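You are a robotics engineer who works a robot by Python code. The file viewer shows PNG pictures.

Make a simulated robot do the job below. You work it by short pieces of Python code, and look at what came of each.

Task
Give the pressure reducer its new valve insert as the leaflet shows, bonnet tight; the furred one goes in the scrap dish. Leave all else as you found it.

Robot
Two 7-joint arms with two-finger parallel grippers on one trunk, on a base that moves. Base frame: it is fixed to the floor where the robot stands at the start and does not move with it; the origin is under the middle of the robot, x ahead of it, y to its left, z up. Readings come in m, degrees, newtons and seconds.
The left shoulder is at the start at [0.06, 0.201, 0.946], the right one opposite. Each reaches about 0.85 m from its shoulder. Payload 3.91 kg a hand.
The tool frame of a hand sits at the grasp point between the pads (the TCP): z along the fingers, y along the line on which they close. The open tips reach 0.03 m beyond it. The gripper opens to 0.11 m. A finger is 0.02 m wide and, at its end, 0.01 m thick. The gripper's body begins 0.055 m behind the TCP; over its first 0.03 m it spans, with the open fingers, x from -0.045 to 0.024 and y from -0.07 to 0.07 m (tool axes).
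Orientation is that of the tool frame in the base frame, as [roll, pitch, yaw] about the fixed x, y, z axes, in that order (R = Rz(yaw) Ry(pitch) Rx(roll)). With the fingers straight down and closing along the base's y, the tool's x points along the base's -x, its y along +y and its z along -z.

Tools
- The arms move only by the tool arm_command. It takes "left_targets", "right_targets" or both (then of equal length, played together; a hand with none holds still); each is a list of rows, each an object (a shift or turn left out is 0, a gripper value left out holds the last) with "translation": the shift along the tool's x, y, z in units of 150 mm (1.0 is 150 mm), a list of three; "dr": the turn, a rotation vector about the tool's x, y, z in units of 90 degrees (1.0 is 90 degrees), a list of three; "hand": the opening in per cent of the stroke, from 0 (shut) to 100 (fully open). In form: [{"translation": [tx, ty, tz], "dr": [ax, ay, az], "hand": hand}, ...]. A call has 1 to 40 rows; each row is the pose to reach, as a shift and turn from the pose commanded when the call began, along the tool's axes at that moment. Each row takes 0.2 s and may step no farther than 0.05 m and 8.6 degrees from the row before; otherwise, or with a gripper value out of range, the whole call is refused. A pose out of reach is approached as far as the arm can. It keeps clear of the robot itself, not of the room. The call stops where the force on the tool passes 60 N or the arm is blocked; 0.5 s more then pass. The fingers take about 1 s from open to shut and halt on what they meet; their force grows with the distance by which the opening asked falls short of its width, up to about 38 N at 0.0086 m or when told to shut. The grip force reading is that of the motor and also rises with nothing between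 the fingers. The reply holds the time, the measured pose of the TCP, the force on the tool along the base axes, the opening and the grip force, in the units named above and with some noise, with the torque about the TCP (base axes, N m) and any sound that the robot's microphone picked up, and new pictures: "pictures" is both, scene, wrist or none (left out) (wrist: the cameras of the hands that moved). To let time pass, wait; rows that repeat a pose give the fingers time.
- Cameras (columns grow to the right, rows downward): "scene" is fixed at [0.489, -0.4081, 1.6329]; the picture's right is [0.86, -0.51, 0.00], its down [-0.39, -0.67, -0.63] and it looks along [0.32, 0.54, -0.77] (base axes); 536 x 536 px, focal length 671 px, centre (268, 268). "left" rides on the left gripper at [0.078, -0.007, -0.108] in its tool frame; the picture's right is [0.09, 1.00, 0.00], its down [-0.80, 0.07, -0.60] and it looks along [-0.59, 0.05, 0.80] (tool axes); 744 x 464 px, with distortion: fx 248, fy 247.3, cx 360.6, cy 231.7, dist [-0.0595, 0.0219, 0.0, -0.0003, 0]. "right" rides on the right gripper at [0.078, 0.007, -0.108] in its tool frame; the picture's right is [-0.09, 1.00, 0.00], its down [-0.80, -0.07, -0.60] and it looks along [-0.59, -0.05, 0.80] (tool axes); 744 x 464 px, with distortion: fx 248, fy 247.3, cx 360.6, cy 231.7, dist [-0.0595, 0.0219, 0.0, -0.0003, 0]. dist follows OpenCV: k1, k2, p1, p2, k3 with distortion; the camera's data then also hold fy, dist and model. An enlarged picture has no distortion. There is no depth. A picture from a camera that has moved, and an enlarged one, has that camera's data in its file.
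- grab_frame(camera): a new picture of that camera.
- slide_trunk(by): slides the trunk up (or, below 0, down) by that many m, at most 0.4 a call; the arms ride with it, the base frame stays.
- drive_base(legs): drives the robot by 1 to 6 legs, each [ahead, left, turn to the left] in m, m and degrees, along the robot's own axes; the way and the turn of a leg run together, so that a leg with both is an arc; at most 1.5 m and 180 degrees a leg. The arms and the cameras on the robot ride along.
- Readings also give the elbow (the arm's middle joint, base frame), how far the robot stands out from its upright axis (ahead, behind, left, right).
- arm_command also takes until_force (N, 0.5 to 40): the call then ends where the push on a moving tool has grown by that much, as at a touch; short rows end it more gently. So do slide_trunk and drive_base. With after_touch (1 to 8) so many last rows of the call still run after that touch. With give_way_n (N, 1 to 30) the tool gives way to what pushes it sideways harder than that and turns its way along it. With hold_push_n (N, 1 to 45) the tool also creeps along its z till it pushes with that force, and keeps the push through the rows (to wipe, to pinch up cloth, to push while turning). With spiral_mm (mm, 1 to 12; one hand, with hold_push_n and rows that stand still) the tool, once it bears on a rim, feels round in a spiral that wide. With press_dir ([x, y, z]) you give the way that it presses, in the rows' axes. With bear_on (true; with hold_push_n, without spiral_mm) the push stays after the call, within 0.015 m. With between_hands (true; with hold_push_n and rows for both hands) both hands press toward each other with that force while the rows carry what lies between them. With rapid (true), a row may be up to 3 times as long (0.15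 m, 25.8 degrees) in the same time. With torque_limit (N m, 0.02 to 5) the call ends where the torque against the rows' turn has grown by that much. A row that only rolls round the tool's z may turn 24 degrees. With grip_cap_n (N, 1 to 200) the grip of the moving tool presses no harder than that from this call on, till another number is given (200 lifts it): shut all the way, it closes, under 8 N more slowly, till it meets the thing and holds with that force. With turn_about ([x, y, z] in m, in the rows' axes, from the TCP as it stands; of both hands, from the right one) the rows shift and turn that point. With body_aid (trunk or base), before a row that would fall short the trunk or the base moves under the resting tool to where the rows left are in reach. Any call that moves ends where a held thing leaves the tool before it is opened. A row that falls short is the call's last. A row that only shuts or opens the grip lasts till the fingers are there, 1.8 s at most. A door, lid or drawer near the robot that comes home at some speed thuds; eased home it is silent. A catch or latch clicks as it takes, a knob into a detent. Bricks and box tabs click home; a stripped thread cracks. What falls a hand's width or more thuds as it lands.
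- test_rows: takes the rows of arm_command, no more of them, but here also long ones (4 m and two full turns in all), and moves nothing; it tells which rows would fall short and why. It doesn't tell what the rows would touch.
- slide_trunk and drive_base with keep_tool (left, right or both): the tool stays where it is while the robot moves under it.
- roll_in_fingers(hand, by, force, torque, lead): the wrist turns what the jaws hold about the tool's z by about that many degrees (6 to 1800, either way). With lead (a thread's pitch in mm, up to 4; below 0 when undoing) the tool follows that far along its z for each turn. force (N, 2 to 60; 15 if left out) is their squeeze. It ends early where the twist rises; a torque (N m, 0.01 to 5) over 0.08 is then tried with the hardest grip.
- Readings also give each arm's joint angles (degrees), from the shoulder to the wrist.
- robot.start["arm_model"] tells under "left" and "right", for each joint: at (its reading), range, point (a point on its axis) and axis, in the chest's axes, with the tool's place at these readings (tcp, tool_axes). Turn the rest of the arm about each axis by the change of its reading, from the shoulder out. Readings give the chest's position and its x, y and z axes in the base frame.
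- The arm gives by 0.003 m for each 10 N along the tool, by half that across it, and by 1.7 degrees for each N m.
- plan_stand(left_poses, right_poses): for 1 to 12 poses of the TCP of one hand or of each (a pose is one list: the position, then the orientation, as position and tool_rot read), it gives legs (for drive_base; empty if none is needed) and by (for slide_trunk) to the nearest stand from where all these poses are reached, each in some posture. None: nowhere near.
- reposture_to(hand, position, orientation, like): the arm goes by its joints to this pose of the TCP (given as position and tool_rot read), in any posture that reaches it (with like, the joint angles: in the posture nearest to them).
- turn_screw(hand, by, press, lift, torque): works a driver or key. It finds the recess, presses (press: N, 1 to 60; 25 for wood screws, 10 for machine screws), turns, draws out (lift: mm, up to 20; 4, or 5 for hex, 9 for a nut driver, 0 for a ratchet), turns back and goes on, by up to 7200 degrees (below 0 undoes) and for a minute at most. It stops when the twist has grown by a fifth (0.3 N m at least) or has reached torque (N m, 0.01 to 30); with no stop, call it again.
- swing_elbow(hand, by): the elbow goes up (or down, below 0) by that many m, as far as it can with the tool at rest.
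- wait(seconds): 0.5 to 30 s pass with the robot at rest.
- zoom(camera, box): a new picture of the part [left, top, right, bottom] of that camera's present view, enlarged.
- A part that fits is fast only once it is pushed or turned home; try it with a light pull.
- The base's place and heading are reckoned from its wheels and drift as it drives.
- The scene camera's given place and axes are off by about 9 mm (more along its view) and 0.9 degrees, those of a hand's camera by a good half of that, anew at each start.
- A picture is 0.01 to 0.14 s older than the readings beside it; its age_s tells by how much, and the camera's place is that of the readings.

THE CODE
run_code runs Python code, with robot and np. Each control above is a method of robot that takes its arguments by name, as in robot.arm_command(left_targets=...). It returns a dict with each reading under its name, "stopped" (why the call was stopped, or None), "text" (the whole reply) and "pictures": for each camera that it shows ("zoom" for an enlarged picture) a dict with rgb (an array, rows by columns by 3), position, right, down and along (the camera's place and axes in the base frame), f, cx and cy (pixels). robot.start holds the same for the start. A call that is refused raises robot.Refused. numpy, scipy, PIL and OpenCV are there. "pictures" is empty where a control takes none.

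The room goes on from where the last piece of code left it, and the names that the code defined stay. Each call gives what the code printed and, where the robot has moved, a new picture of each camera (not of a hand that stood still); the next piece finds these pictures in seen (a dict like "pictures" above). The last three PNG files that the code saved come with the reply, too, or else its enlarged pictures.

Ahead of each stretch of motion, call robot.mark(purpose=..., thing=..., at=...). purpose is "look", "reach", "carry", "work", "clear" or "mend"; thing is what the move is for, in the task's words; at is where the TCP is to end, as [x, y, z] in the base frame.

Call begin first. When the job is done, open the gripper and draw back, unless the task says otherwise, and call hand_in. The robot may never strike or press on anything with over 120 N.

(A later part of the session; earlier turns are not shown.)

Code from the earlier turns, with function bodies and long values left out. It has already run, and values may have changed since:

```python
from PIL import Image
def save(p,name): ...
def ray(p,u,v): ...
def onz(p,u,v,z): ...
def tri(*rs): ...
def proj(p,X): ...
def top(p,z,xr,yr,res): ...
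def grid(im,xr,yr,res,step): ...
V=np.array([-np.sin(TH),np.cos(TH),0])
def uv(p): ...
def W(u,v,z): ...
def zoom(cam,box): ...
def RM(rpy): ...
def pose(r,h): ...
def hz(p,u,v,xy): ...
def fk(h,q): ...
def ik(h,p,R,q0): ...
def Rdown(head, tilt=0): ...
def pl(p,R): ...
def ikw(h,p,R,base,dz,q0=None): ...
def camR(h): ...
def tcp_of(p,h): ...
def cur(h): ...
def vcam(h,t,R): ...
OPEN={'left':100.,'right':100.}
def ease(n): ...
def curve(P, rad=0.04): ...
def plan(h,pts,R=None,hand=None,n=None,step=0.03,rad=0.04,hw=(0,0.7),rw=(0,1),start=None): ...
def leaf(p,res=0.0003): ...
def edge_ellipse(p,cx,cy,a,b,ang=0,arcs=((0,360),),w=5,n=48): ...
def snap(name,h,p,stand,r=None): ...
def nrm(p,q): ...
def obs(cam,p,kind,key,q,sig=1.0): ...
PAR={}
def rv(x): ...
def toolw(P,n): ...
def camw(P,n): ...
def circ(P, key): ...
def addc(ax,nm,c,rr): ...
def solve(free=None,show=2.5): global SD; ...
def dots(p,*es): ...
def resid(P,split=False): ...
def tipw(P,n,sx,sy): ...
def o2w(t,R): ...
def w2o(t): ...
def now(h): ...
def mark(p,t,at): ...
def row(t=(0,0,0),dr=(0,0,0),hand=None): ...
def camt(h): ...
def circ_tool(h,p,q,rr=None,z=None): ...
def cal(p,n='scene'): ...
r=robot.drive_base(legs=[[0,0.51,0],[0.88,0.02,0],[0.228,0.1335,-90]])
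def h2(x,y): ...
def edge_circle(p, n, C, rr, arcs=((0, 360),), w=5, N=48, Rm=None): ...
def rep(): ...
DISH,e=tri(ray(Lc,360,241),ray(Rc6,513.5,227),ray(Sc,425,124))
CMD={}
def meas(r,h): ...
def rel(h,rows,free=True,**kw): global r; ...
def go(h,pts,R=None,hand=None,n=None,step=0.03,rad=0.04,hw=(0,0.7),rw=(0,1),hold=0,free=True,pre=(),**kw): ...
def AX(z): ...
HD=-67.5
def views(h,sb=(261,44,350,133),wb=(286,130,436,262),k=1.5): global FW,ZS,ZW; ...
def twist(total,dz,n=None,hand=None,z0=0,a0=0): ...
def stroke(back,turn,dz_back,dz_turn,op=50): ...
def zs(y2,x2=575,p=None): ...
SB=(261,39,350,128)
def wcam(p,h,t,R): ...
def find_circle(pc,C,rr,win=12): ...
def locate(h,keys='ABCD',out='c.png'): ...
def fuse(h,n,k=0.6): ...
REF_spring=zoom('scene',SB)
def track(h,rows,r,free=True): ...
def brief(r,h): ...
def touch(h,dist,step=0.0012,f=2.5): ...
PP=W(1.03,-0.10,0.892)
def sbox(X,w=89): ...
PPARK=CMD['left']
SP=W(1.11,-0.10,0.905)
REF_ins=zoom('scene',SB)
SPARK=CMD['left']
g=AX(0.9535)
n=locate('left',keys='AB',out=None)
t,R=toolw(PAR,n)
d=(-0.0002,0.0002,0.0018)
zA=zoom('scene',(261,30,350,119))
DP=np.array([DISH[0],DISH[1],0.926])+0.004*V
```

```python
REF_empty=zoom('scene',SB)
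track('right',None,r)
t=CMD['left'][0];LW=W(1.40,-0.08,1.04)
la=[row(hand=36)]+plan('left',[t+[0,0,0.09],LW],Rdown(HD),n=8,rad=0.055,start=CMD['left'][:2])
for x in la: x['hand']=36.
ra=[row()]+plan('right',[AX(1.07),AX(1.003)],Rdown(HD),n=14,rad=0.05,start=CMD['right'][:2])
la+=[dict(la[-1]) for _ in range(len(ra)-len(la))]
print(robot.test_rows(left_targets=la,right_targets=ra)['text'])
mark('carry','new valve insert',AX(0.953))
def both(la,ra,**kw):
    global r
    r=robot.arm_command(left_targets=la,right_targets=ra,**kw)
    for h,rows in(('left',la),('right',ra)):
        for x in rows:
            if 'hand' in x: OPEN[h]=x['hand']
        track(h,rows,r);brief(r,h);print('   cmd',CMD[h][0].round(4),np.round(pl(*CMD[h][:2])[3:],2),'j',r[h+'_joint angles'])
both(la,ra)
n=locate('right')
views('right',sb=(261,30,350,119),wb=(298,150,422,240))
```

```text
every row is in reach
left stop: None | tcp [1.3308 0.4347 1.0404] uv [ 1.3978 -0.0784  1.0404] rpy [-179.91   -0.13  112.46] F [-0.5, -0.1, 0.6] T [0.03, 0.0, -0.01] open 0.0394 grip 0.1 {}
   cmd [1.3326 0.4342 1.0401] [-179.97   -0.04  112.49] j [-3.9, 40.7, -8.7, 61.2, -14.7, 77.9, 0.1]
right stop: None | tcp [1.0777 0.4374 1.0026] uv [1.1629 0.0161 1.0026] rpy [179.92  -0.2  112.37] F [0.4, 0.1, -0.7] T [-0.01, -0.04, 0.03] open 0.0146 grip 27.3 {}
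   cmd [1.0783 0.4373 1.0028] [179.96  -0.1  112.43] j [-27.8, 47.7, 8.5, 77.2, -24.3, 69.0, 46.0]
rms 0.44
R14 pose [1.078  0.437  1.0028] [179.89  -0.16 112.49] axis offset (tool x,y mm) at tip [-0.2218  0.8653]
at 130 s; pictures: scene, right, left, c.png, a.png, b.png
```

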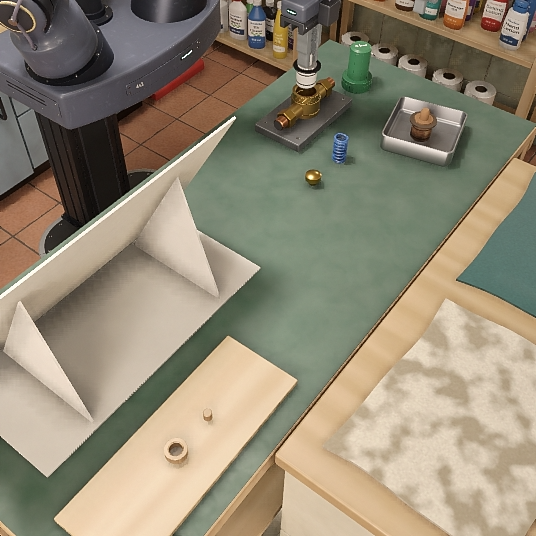

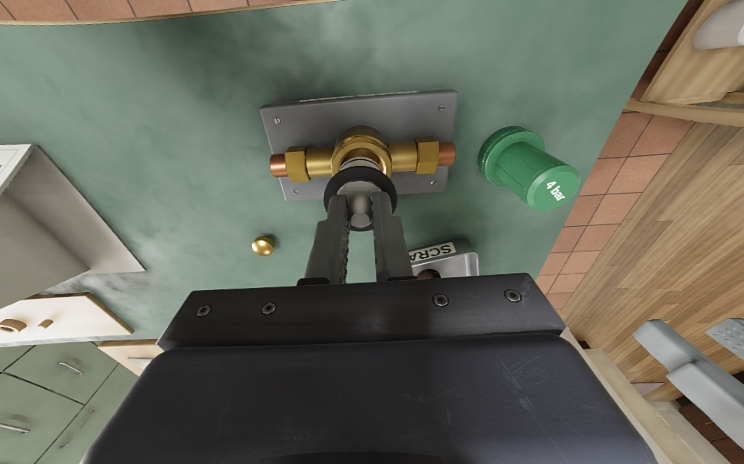

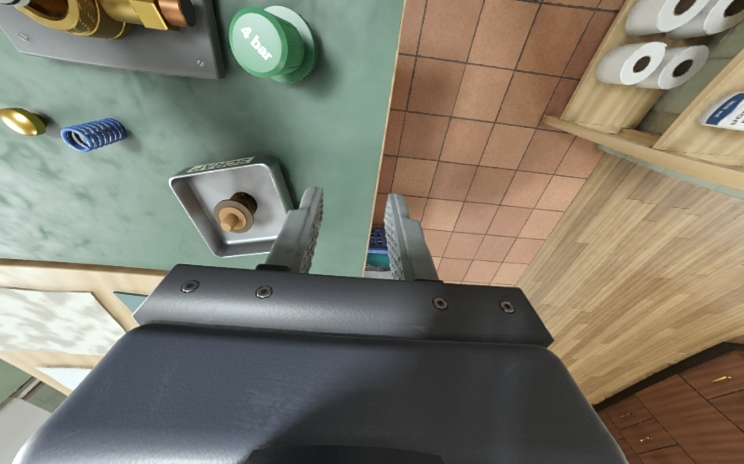

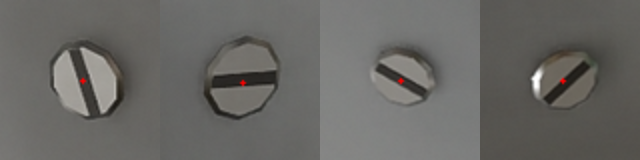

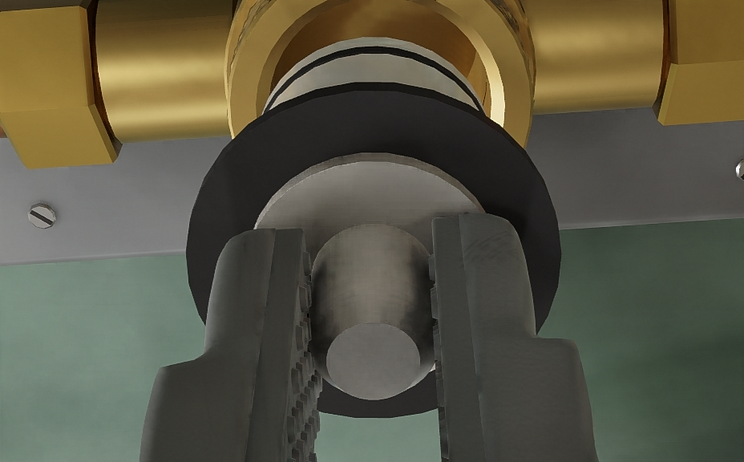

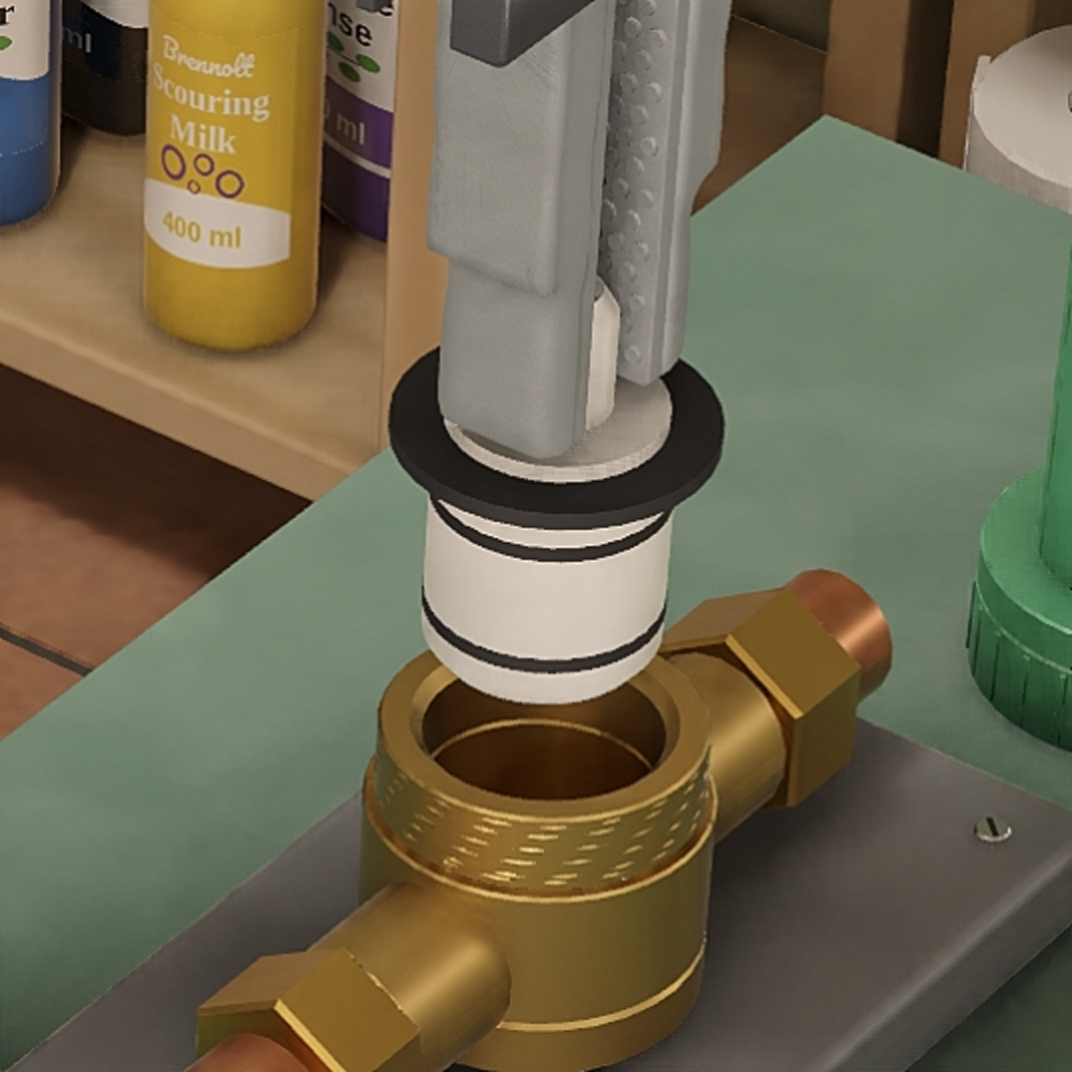

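```python
fuse('right',n)
mark('work','new valve insert',AX(0.953))
dx,dy=-0.0002,0.0008
rel('right',[row((dx,dy,z)) for z in(0.005,0.010,0.015,0.020,0.025,0.030,0.035,0.040,0.044,0.047,0.049,0.051,0.053,0.055)],until_force=10,free=False)
print(r['text'])
views('right',sb=SB,wb=(298,150,422,240))
```

```text
right stop: stopped in row 14 (right hand): the force on the tool changed by as much as was asked; the commanded pose now  | tcp [1.079  0.4362 0.9534] uv [1.1637 0.0145 0.9534] rpy [-179.97    0.1   112.35] F [0.5, -0.2, -0.2] T [-0.02, -0.01, -0.02] open 0.0146 grip 27.1 {}
   cmd [1.0788 0.4374 0.9534] [179.92  -0.14 112.47] j [-27.1, 51.5, 7.0, 80.3, -25.7, 61.9, 47.2]
t: 133.5
left_position: [1.3071, 0.4061, 1.041]
left_tool_rot: [-179.8, -0.2, 109.9]
left_ft_force: [-0.1, -0.5, -0.5]
left_wrist_torque: [-0.01, -0.02, 0.02]
left_opening: 0.0394
left_grip_force: 0.0
left_joint angles: [-3.9, 40.7, -8.6, 61.1, -14.7, 78.0, 0.1]
left_elbow: [1.2025, 0.6975, 1.3099]
right_position: [1.0551, 0.4184, 0.9532]
right_tool_rot: [180.0, 0.1, 109.8]
right_ft_force: [0.5, -0.2, -0.2]
right_wrist_torque: [-0.02, -0.01, -0.02]
right_opening: 0.0146
right_grip_force: 27.1
right_joint angles: [-27.1, 51.5, 7.0, 80.3, -25.7, 61.9, 47.2]
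right_elbow: [0.7989, 0.5305, 1.3067]
right joints allow a turn about the tool's z of: [180.0, -240.0]
trunk travel left (down, up): [-0.511, 0.079]
robot x, y, heading: [0.8487, 0.86, -69.7]
stands out: [0.633, 0.287, 0.336, 0.294]
chest position: [0.8497, 0.8614, 1.0663]
chest axes: [[0.3448, -0.9387, -0.0025], [0.9387, 0.3448, -0.0007], [0.0015, -0.0021, 1.0]]
stopped in row 14 (right hand): the force on the tool changed by as much as was asked; the commanded pose now lies on the row's line, as far along as the tool got
at 134 s; pictures: scene, right, a.png, b.png
```

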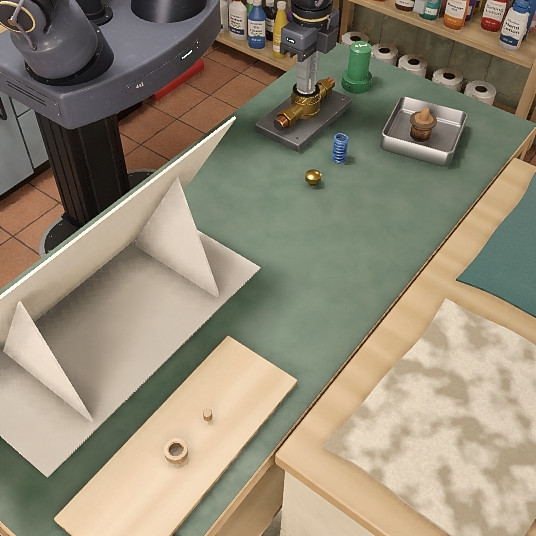

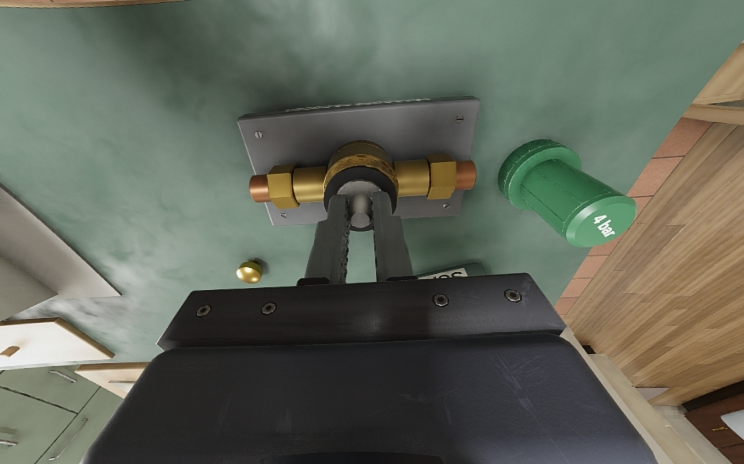

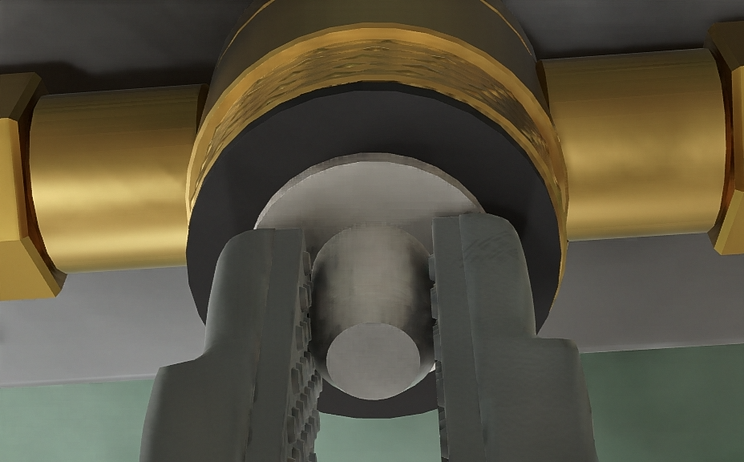

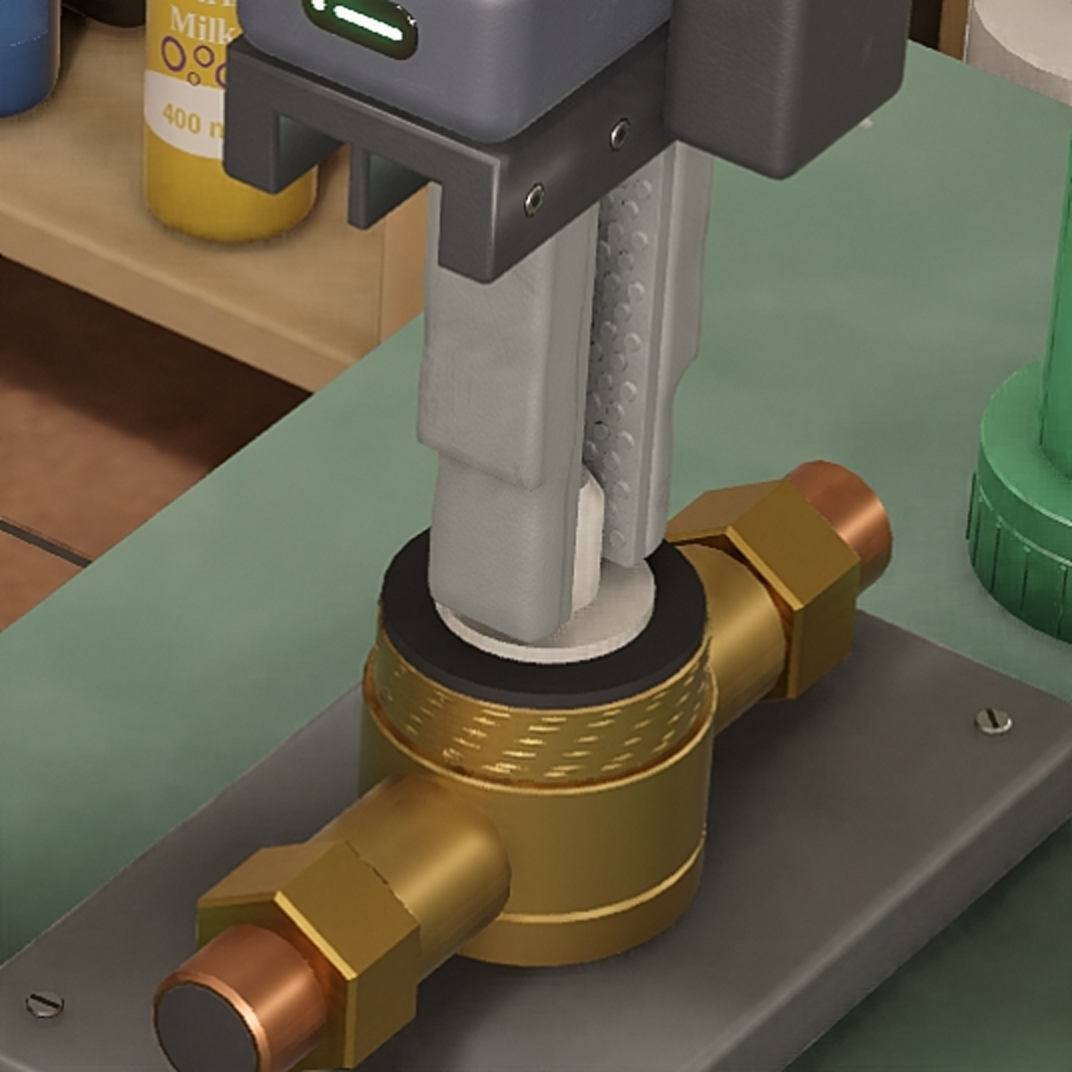

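```python
t=CMD['right'][0];RW=W(0.89,0.13,1.17)
ra=[row(hand=36)]+plan('right',[t+[0,0,0.09],RW],Rdown(HD),n=11,rad=0.055,start=CMD['right'][:2])
for x in ra: x['hand']=36.
g=SPARK[0].copy()
la=[row()]*5+plan('left',[g+[0,0,0.10],g],Rdown(HD),hand=40,n=13,rad=0.035,start=CMD['left'][:2])
ra+=[dict(ra[-1]) for _ in range(len(la)-len(ra))]
print(robot.test_rows(left_targets=la,right_targets=ra)['text'])
mark('reach','spring',g)
both(la,ra)
n=locate('left',keys='CD',out=None);print(SPARK[0])
views('left',sb=sbox(SP-[0,0,0.025]),wb=(286,140,436,250))
Image.fromarray(np.hstack([REF_ins['rgb'],zoom('scene',SB)['rgb']])).save('c.png')
```

```text
every row is in reach
left stop: None | tcp [1.0702 0.3097 0.9051] uv [ 1.1096 -0.1002  0.9051] rpy [179.93  -0.3  112.47] F [-0.3, 0.3, 0.2] T [-0.02, 0.0, -0.04] open 0.0422 grip 0.0 {}
   cmd [1.0706 0.3098 0.9049] [179.98  -0.08 112.49] j [-24.8, 68.5, -6.5, 52.0, -13.4, 68.0, 27.6]
right stop: None | tcp [0.7828 0.4434 1.1671] uv [0.8904 0.1288 1.1671] rpy [-179.99    0.01  112.35] F [-0.1, 0.1, -0.4] T [0.01, 0.01, -0.01] open 0.0396 grip 0.2 {}
   cmd [0.7823 0.4441 1.169 ] [-180.      0.    112.45] j [-12.1, 0.8, 2.8, 96.6, -19.5, 87.9, 16.9]
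rms 0.44
L15 pose [1.0706 0.3095 0.9047] [179.83  -0.29 112.55] axis offset (tool x,y mm) at tip [114.7017  56.5766]
[1.0707 0.3098 0.9048]
at 139 s; pictures: scene, right, left, a.png, b.png, c.png
```

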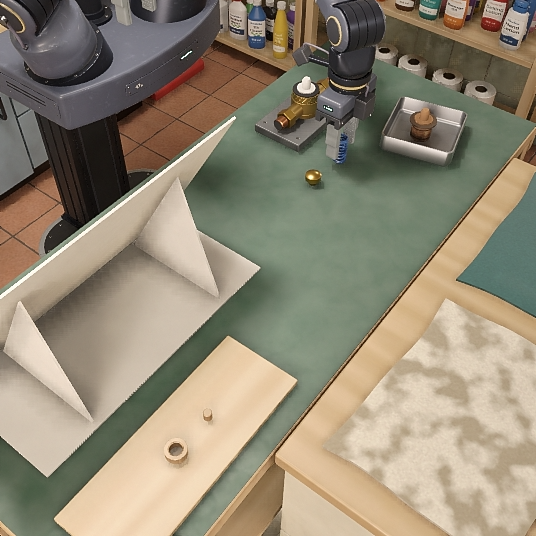

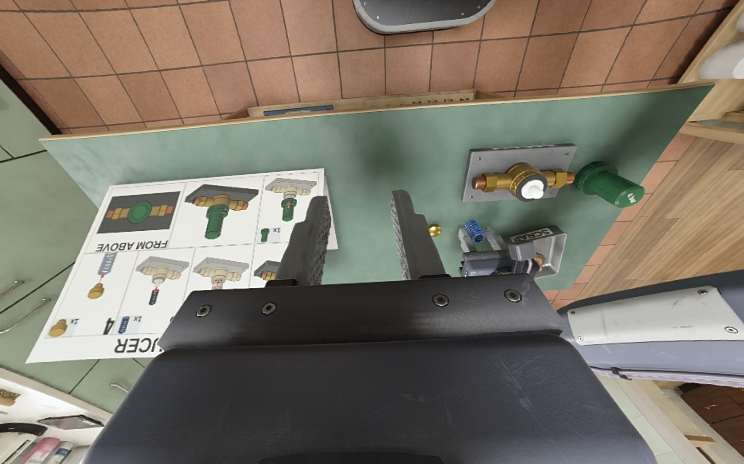

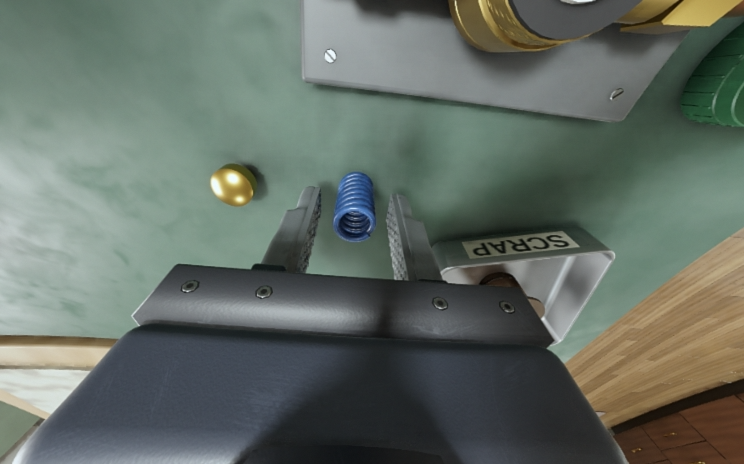

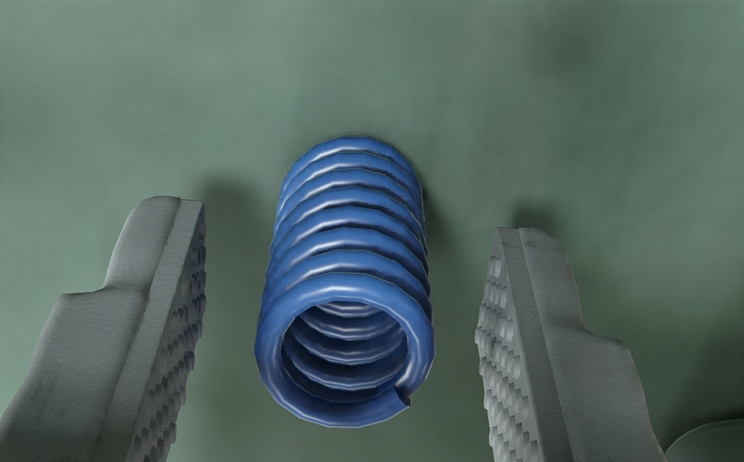

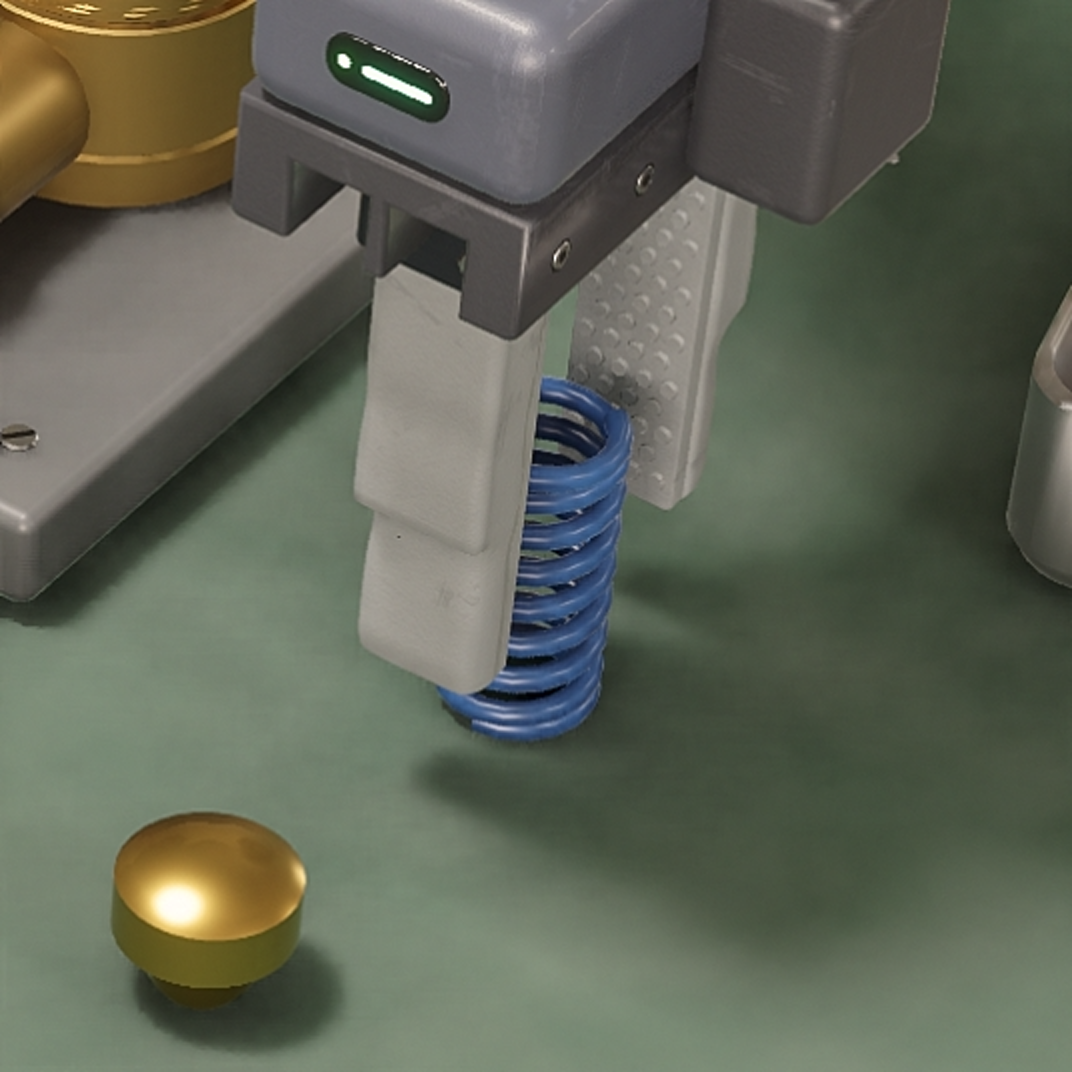

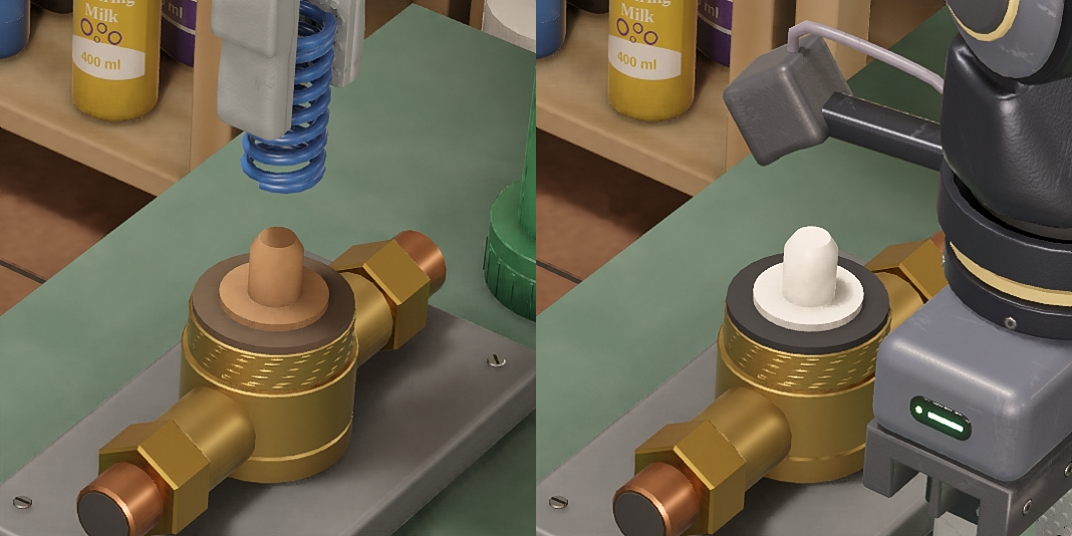

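```python
rel('left',[row(hand=0)],grip_cap_n=14)
if 0.023<r['left_opening']<0.026:
    mark('carry','spring',AX(0.976))
    t=CMD['left'][0]
    go('left',[[t[0],t[1],1.022],AX(1.022),AX(1.003)],Rdown(HD),rad=[0.07,0.018],n=10)
    n=locate('left',out=None)
views('left',sb=SB,wb=(286,140,436,250))
```

```text
left stop: None | tcp [1.0706 0.3094 0.9049] uv [ 1.1098 -0.1006  0.9049] rpy [-179.85   -0.    112.5 ] F [0.7, -0.5, -0.4] T [0.01, 0.0, -0.04] open 0.0247 grip 11.2 {'left_mean force': [0.07, 0.01, 0.1], 'right_mean force': [-0.03, 0.06, 0.0]}
   cmd [1.0706 0.3097 0.9049] [-179.97   -0.06  112.49] j [-24.8, 68.3, -6.6, 52.5, -13.4, 67.4, 27.7]
left stop: None | tcp [1.0778 0.4364 1.0025] uv [1.1627 0.0151 1.0025] rpy [-179.87    0.04  112.52] F [0.3, -0.3, -0.4] T [0.03, -0.01, 0.02] open 0.0247 grip 11.4 {}
   cmd [1.0786 0.4371 1.0029] [-179.97    0.01  112.5 ] j [-30.3, 39.9, -7.8, 85.9, -14.8, 63.4, 31.4]
rms 0.47
L16 pose [1.0776 0.4373 1.0029] [-179.96    0.02  112.5 ] axis offset (tool x,y mm) at tip [-0.4677  1.1844]
at 143 s; pictures: scene, left, a.png, b.png
```

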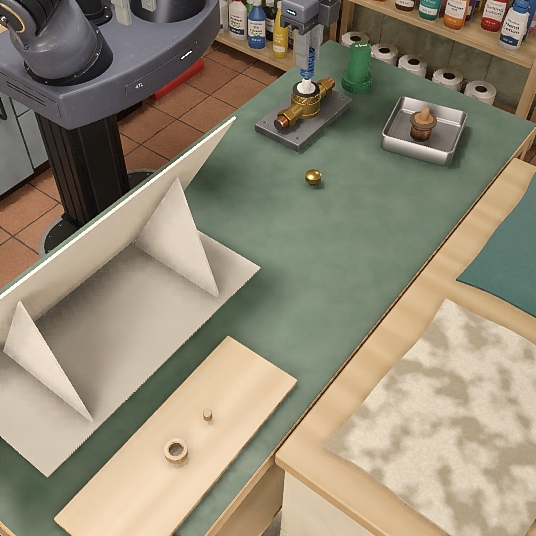

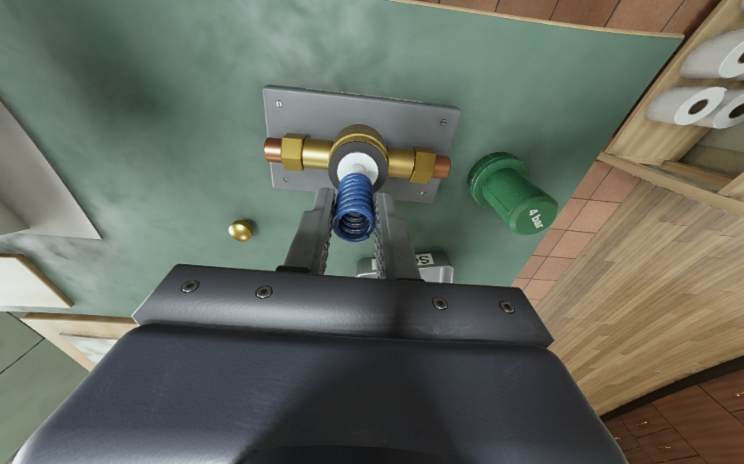

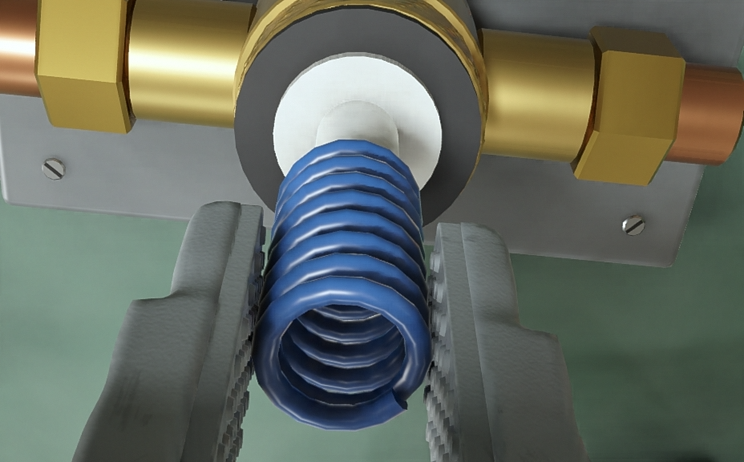

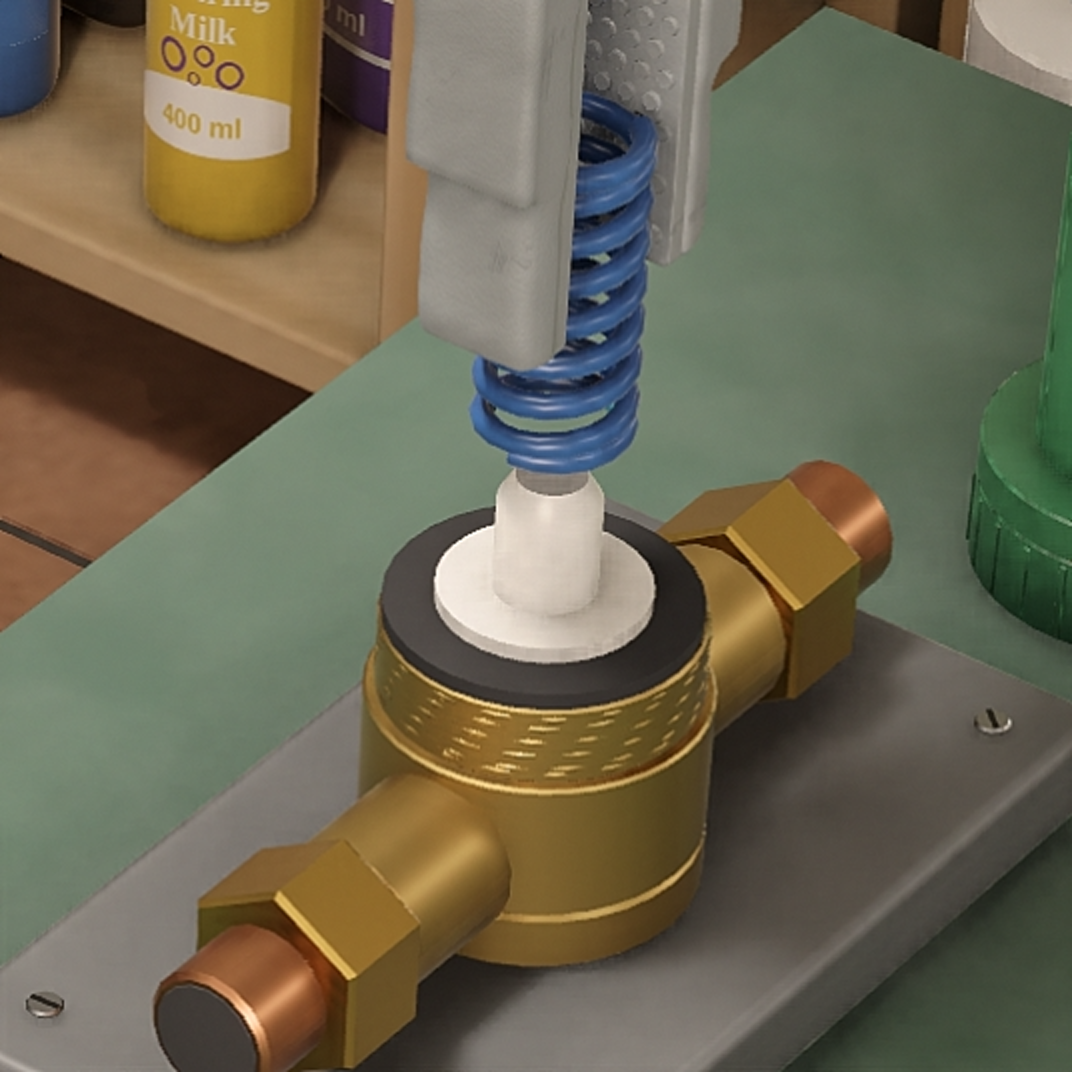

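```python
fuse('left',n)
dx,dy=0,0.0009
rel('left',[row((dx,dy,z)) for z in(0.004,0.009,0.014,0.019,0.023,0.026,0.028,0.030,0.032)],until_force=6,free=False)
views('left',sb=SB,wb=(286,140,436,250))
Image.fromarray(np.hstack([REF_spring['rgb'],ZS['rgb']])).save('b.png')
```

```text
left stop: stopped in row 9 (left hand): the force on the tool changed by as much as was asked; the commanded pose now li | tcp [1.0783 0.4377 0.9761] uv [1.1636 0.0161 0.9761] rpy [-179.89    0.02  112.5 ] F [0.0, 0.8, -1.0] T [0.01, 0.01, -0.02] open 0.0247 grip 11.3 {}
   cmd [1.0787 0.4375 0.9761] [-179.96    0.02  112.5 ] j [-29.3, 41.9, -8.1, 88.1, -15.2, 59.1, 31.5]
at 146 s; pictures: scene, left, a.png, b.png
```

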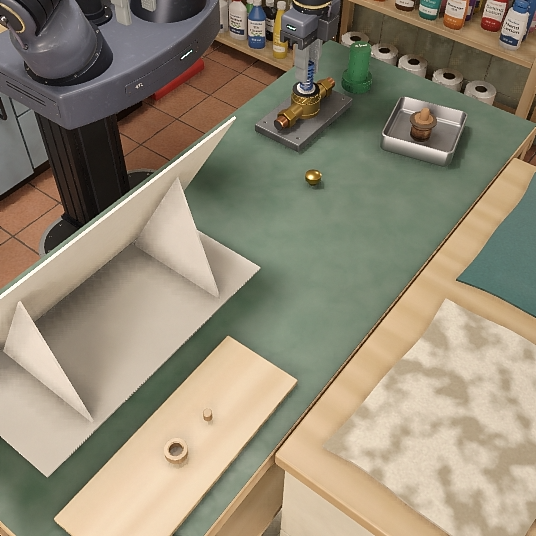

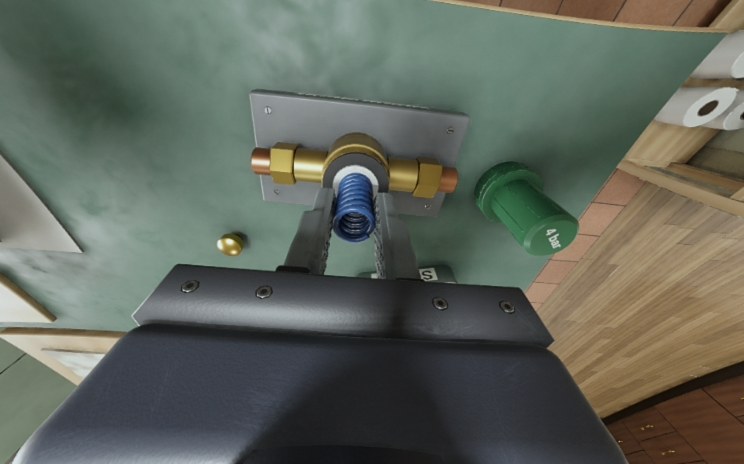

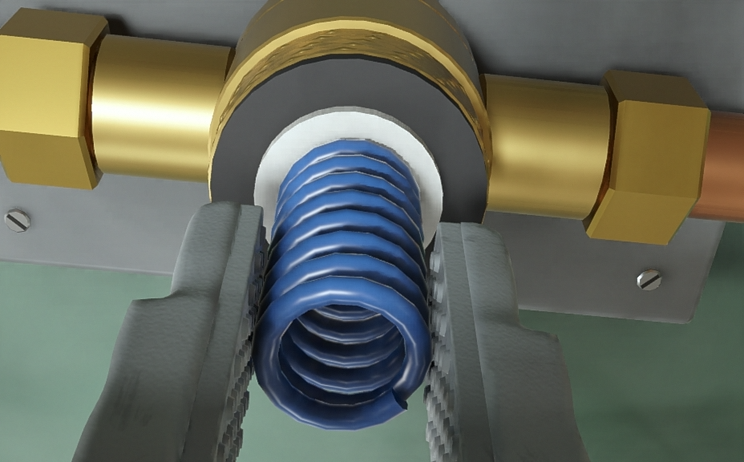

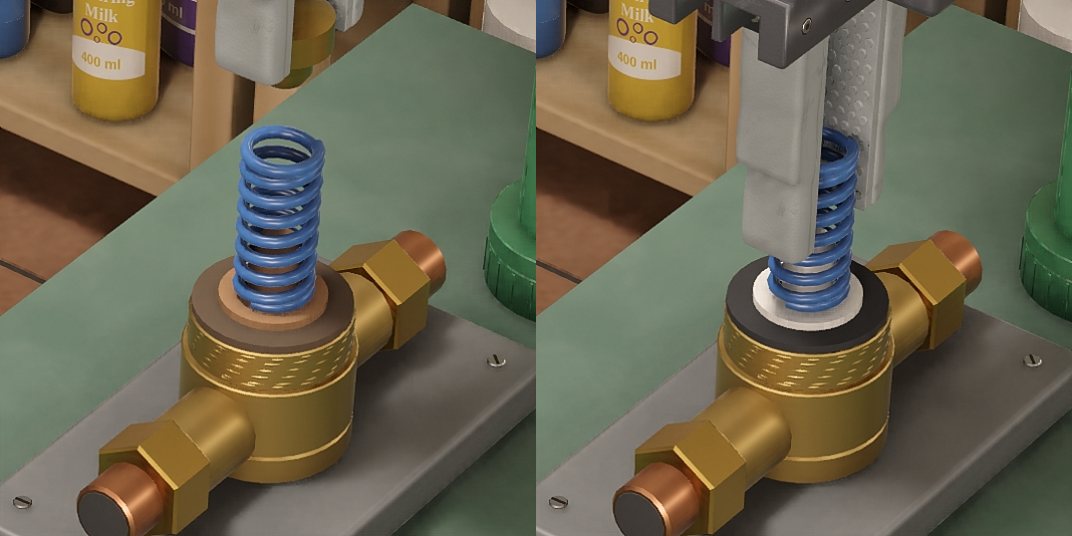

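```python
t=CMD['left'][0];g=PPARK[0]+[0.0001,-0.0003,0]
mark('clear','spring',t+[0,0,0.05])
rel('left',[row(hand=40)])
mark('reach','spring plate',g)
go('left',[[t[0],t[1],1.035],g+[0,0,0.125],g],Rdown(HD),rad=[0.03,0.07],n=13)
views('left',sb=sbox(PP-[0,0,0.02]),wb=(292,160,416,238))
Image.fromarray(np.hstack([REF_spring['rgb'],zoom('scene',SB)['rgb']])).save('c.png')
```

```text
left stop: None | tcp [1.078  0.4378 0.9758] uv [1.1634 0.0163 0.9758] rpy [-179.95   -0.05  112.5 ] F [-0.2, -0.1, 0.2] T [-0.01, -0.01, 0.0] open 0.0437 grip 0.1 {'left_mean force': [0.14, 0.11, -0.46], 'right_mean force': [0.16, 0.24, -0.26]}
   cmd [1.0785 0.4376 0.976 ] [-179.96   -0.01  112.5 ] j [-29.4, 42.0, -8.1, 88.0, -15.1, 59.1, 31.5]
left stop: None | tcp [0.9948 0.2793 0.8899] uv [ 1.0283 -0.1011  0.8899] rpy [-179.86   -0.13  112.5 ] F [-0.1, 0.6, 0.1] T [-0.02, -0.01, 0.0] open 0.0437 grip 0.0 {}
   cmd [0.9957 0.2799 0.8913] [-179.97   -0.03  112.5 ] j [-30.1, 79.0, -6.0, 37.7, -12.2, 73.5, 32.7]
at 150 s; pictures: scene, left, a.png, b.png, c.png
```

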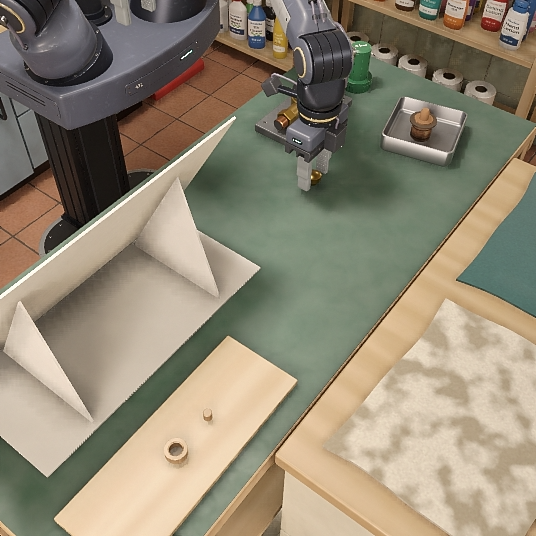

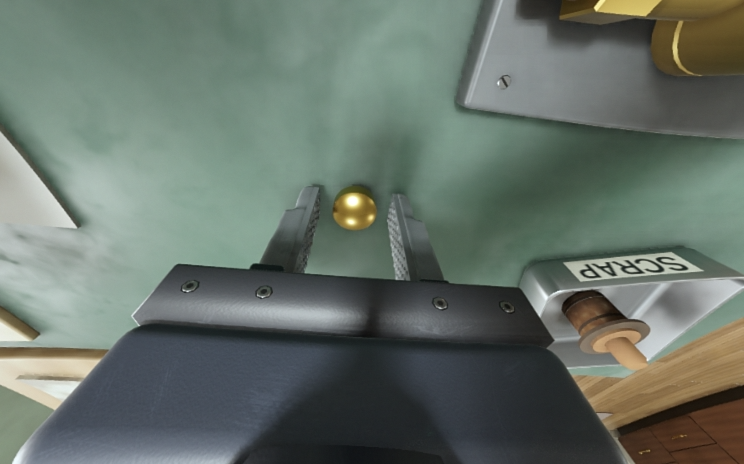

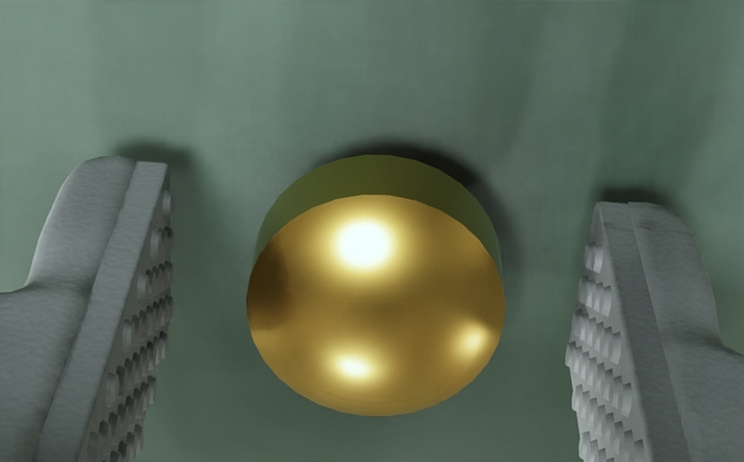

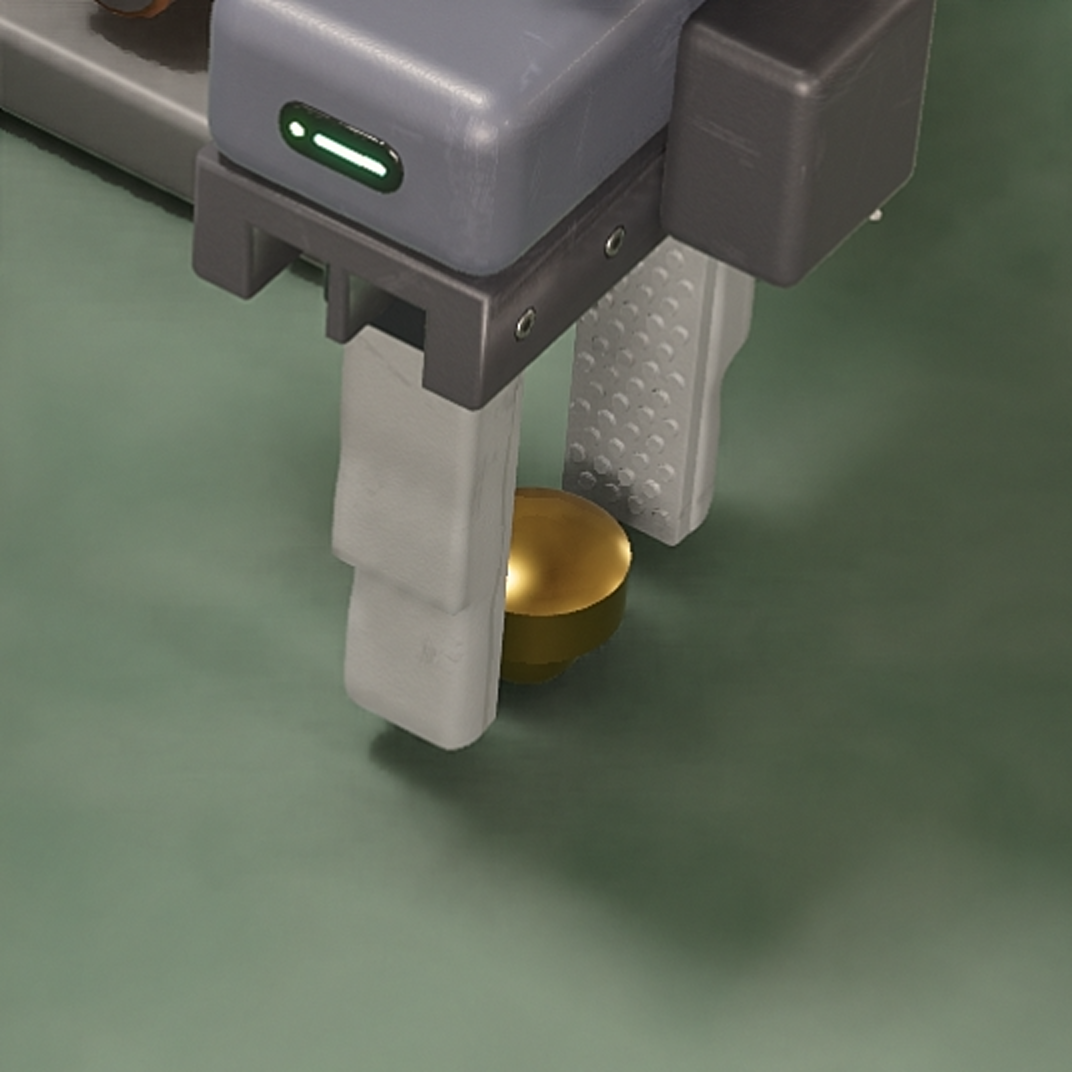

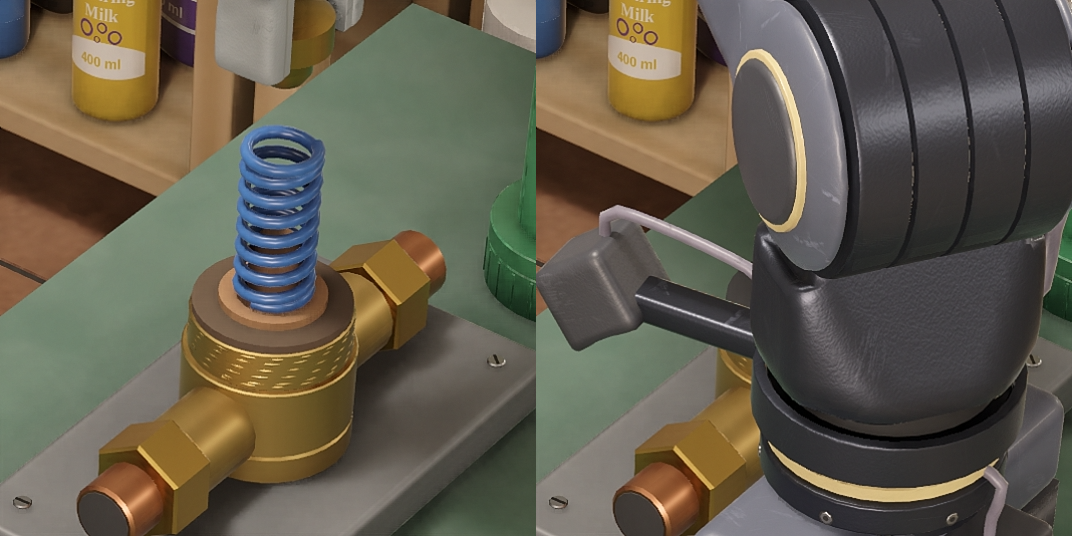

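```python
d=(-0.0004,0,-0.0022)
rel('left',[row(d,hand=34),row(d,hand=0)],grip_cap_n=14)
if 0.0245<r['left_opening']<0.028:
    mark('carry','spring plate',AX(1.001))
    t=CMD['left'][0]
    go('left',[[t[0],t[1],1.04],AX(1.04),AX(1.021)],Rdown(HD),rad=[0.085,0.018],n=11)
    n=locate('left',out=None)
views('left',sb=(261,30,350,119),wb=(292,160,416,238))
```

```text
left stop: None | tcp [0.9946 0.2798 0.8926] uv [ 1.0283 -0.1006  0.8926] rpy [-179.76   -0.1   112.47] F [0.6, 0.3, 0.1] T [0.03, -0.04, 0.03] open 0.026 grip 11.8 {}
   cmd [0.9955 0.2796 0.8933] [-179.91   -0.05  112.49] j [-30.1, 78.7, -5.9, 37.5, -12.1, 73.8, 32.6]
left stop: None | tcp [1.0813 0.4372 1.0219] uv [1.1663 0.0146 1.0219] rpy [179.92  -0.14 112.44] F [-1.4, -0.1, -0.1] T [0.02, 0.05, -0.01] open 0.026 grip 11.7 {}
   cmd [1.0795 0.4373 1.0212] [179.98  -0.04 112.48] j [-30.7, 38.5, -8.2, 84.5, -14.4, 66.5, 30.5]
rms 0.49
L17 pose [1.0817 0.4388 1.0214] [179.85  -0.19 112.42] axis offset (tool x,y mm) at tip [-0.4099 -3.2752]
at 155 s; pictures: scene, left, a.png, b.png
```

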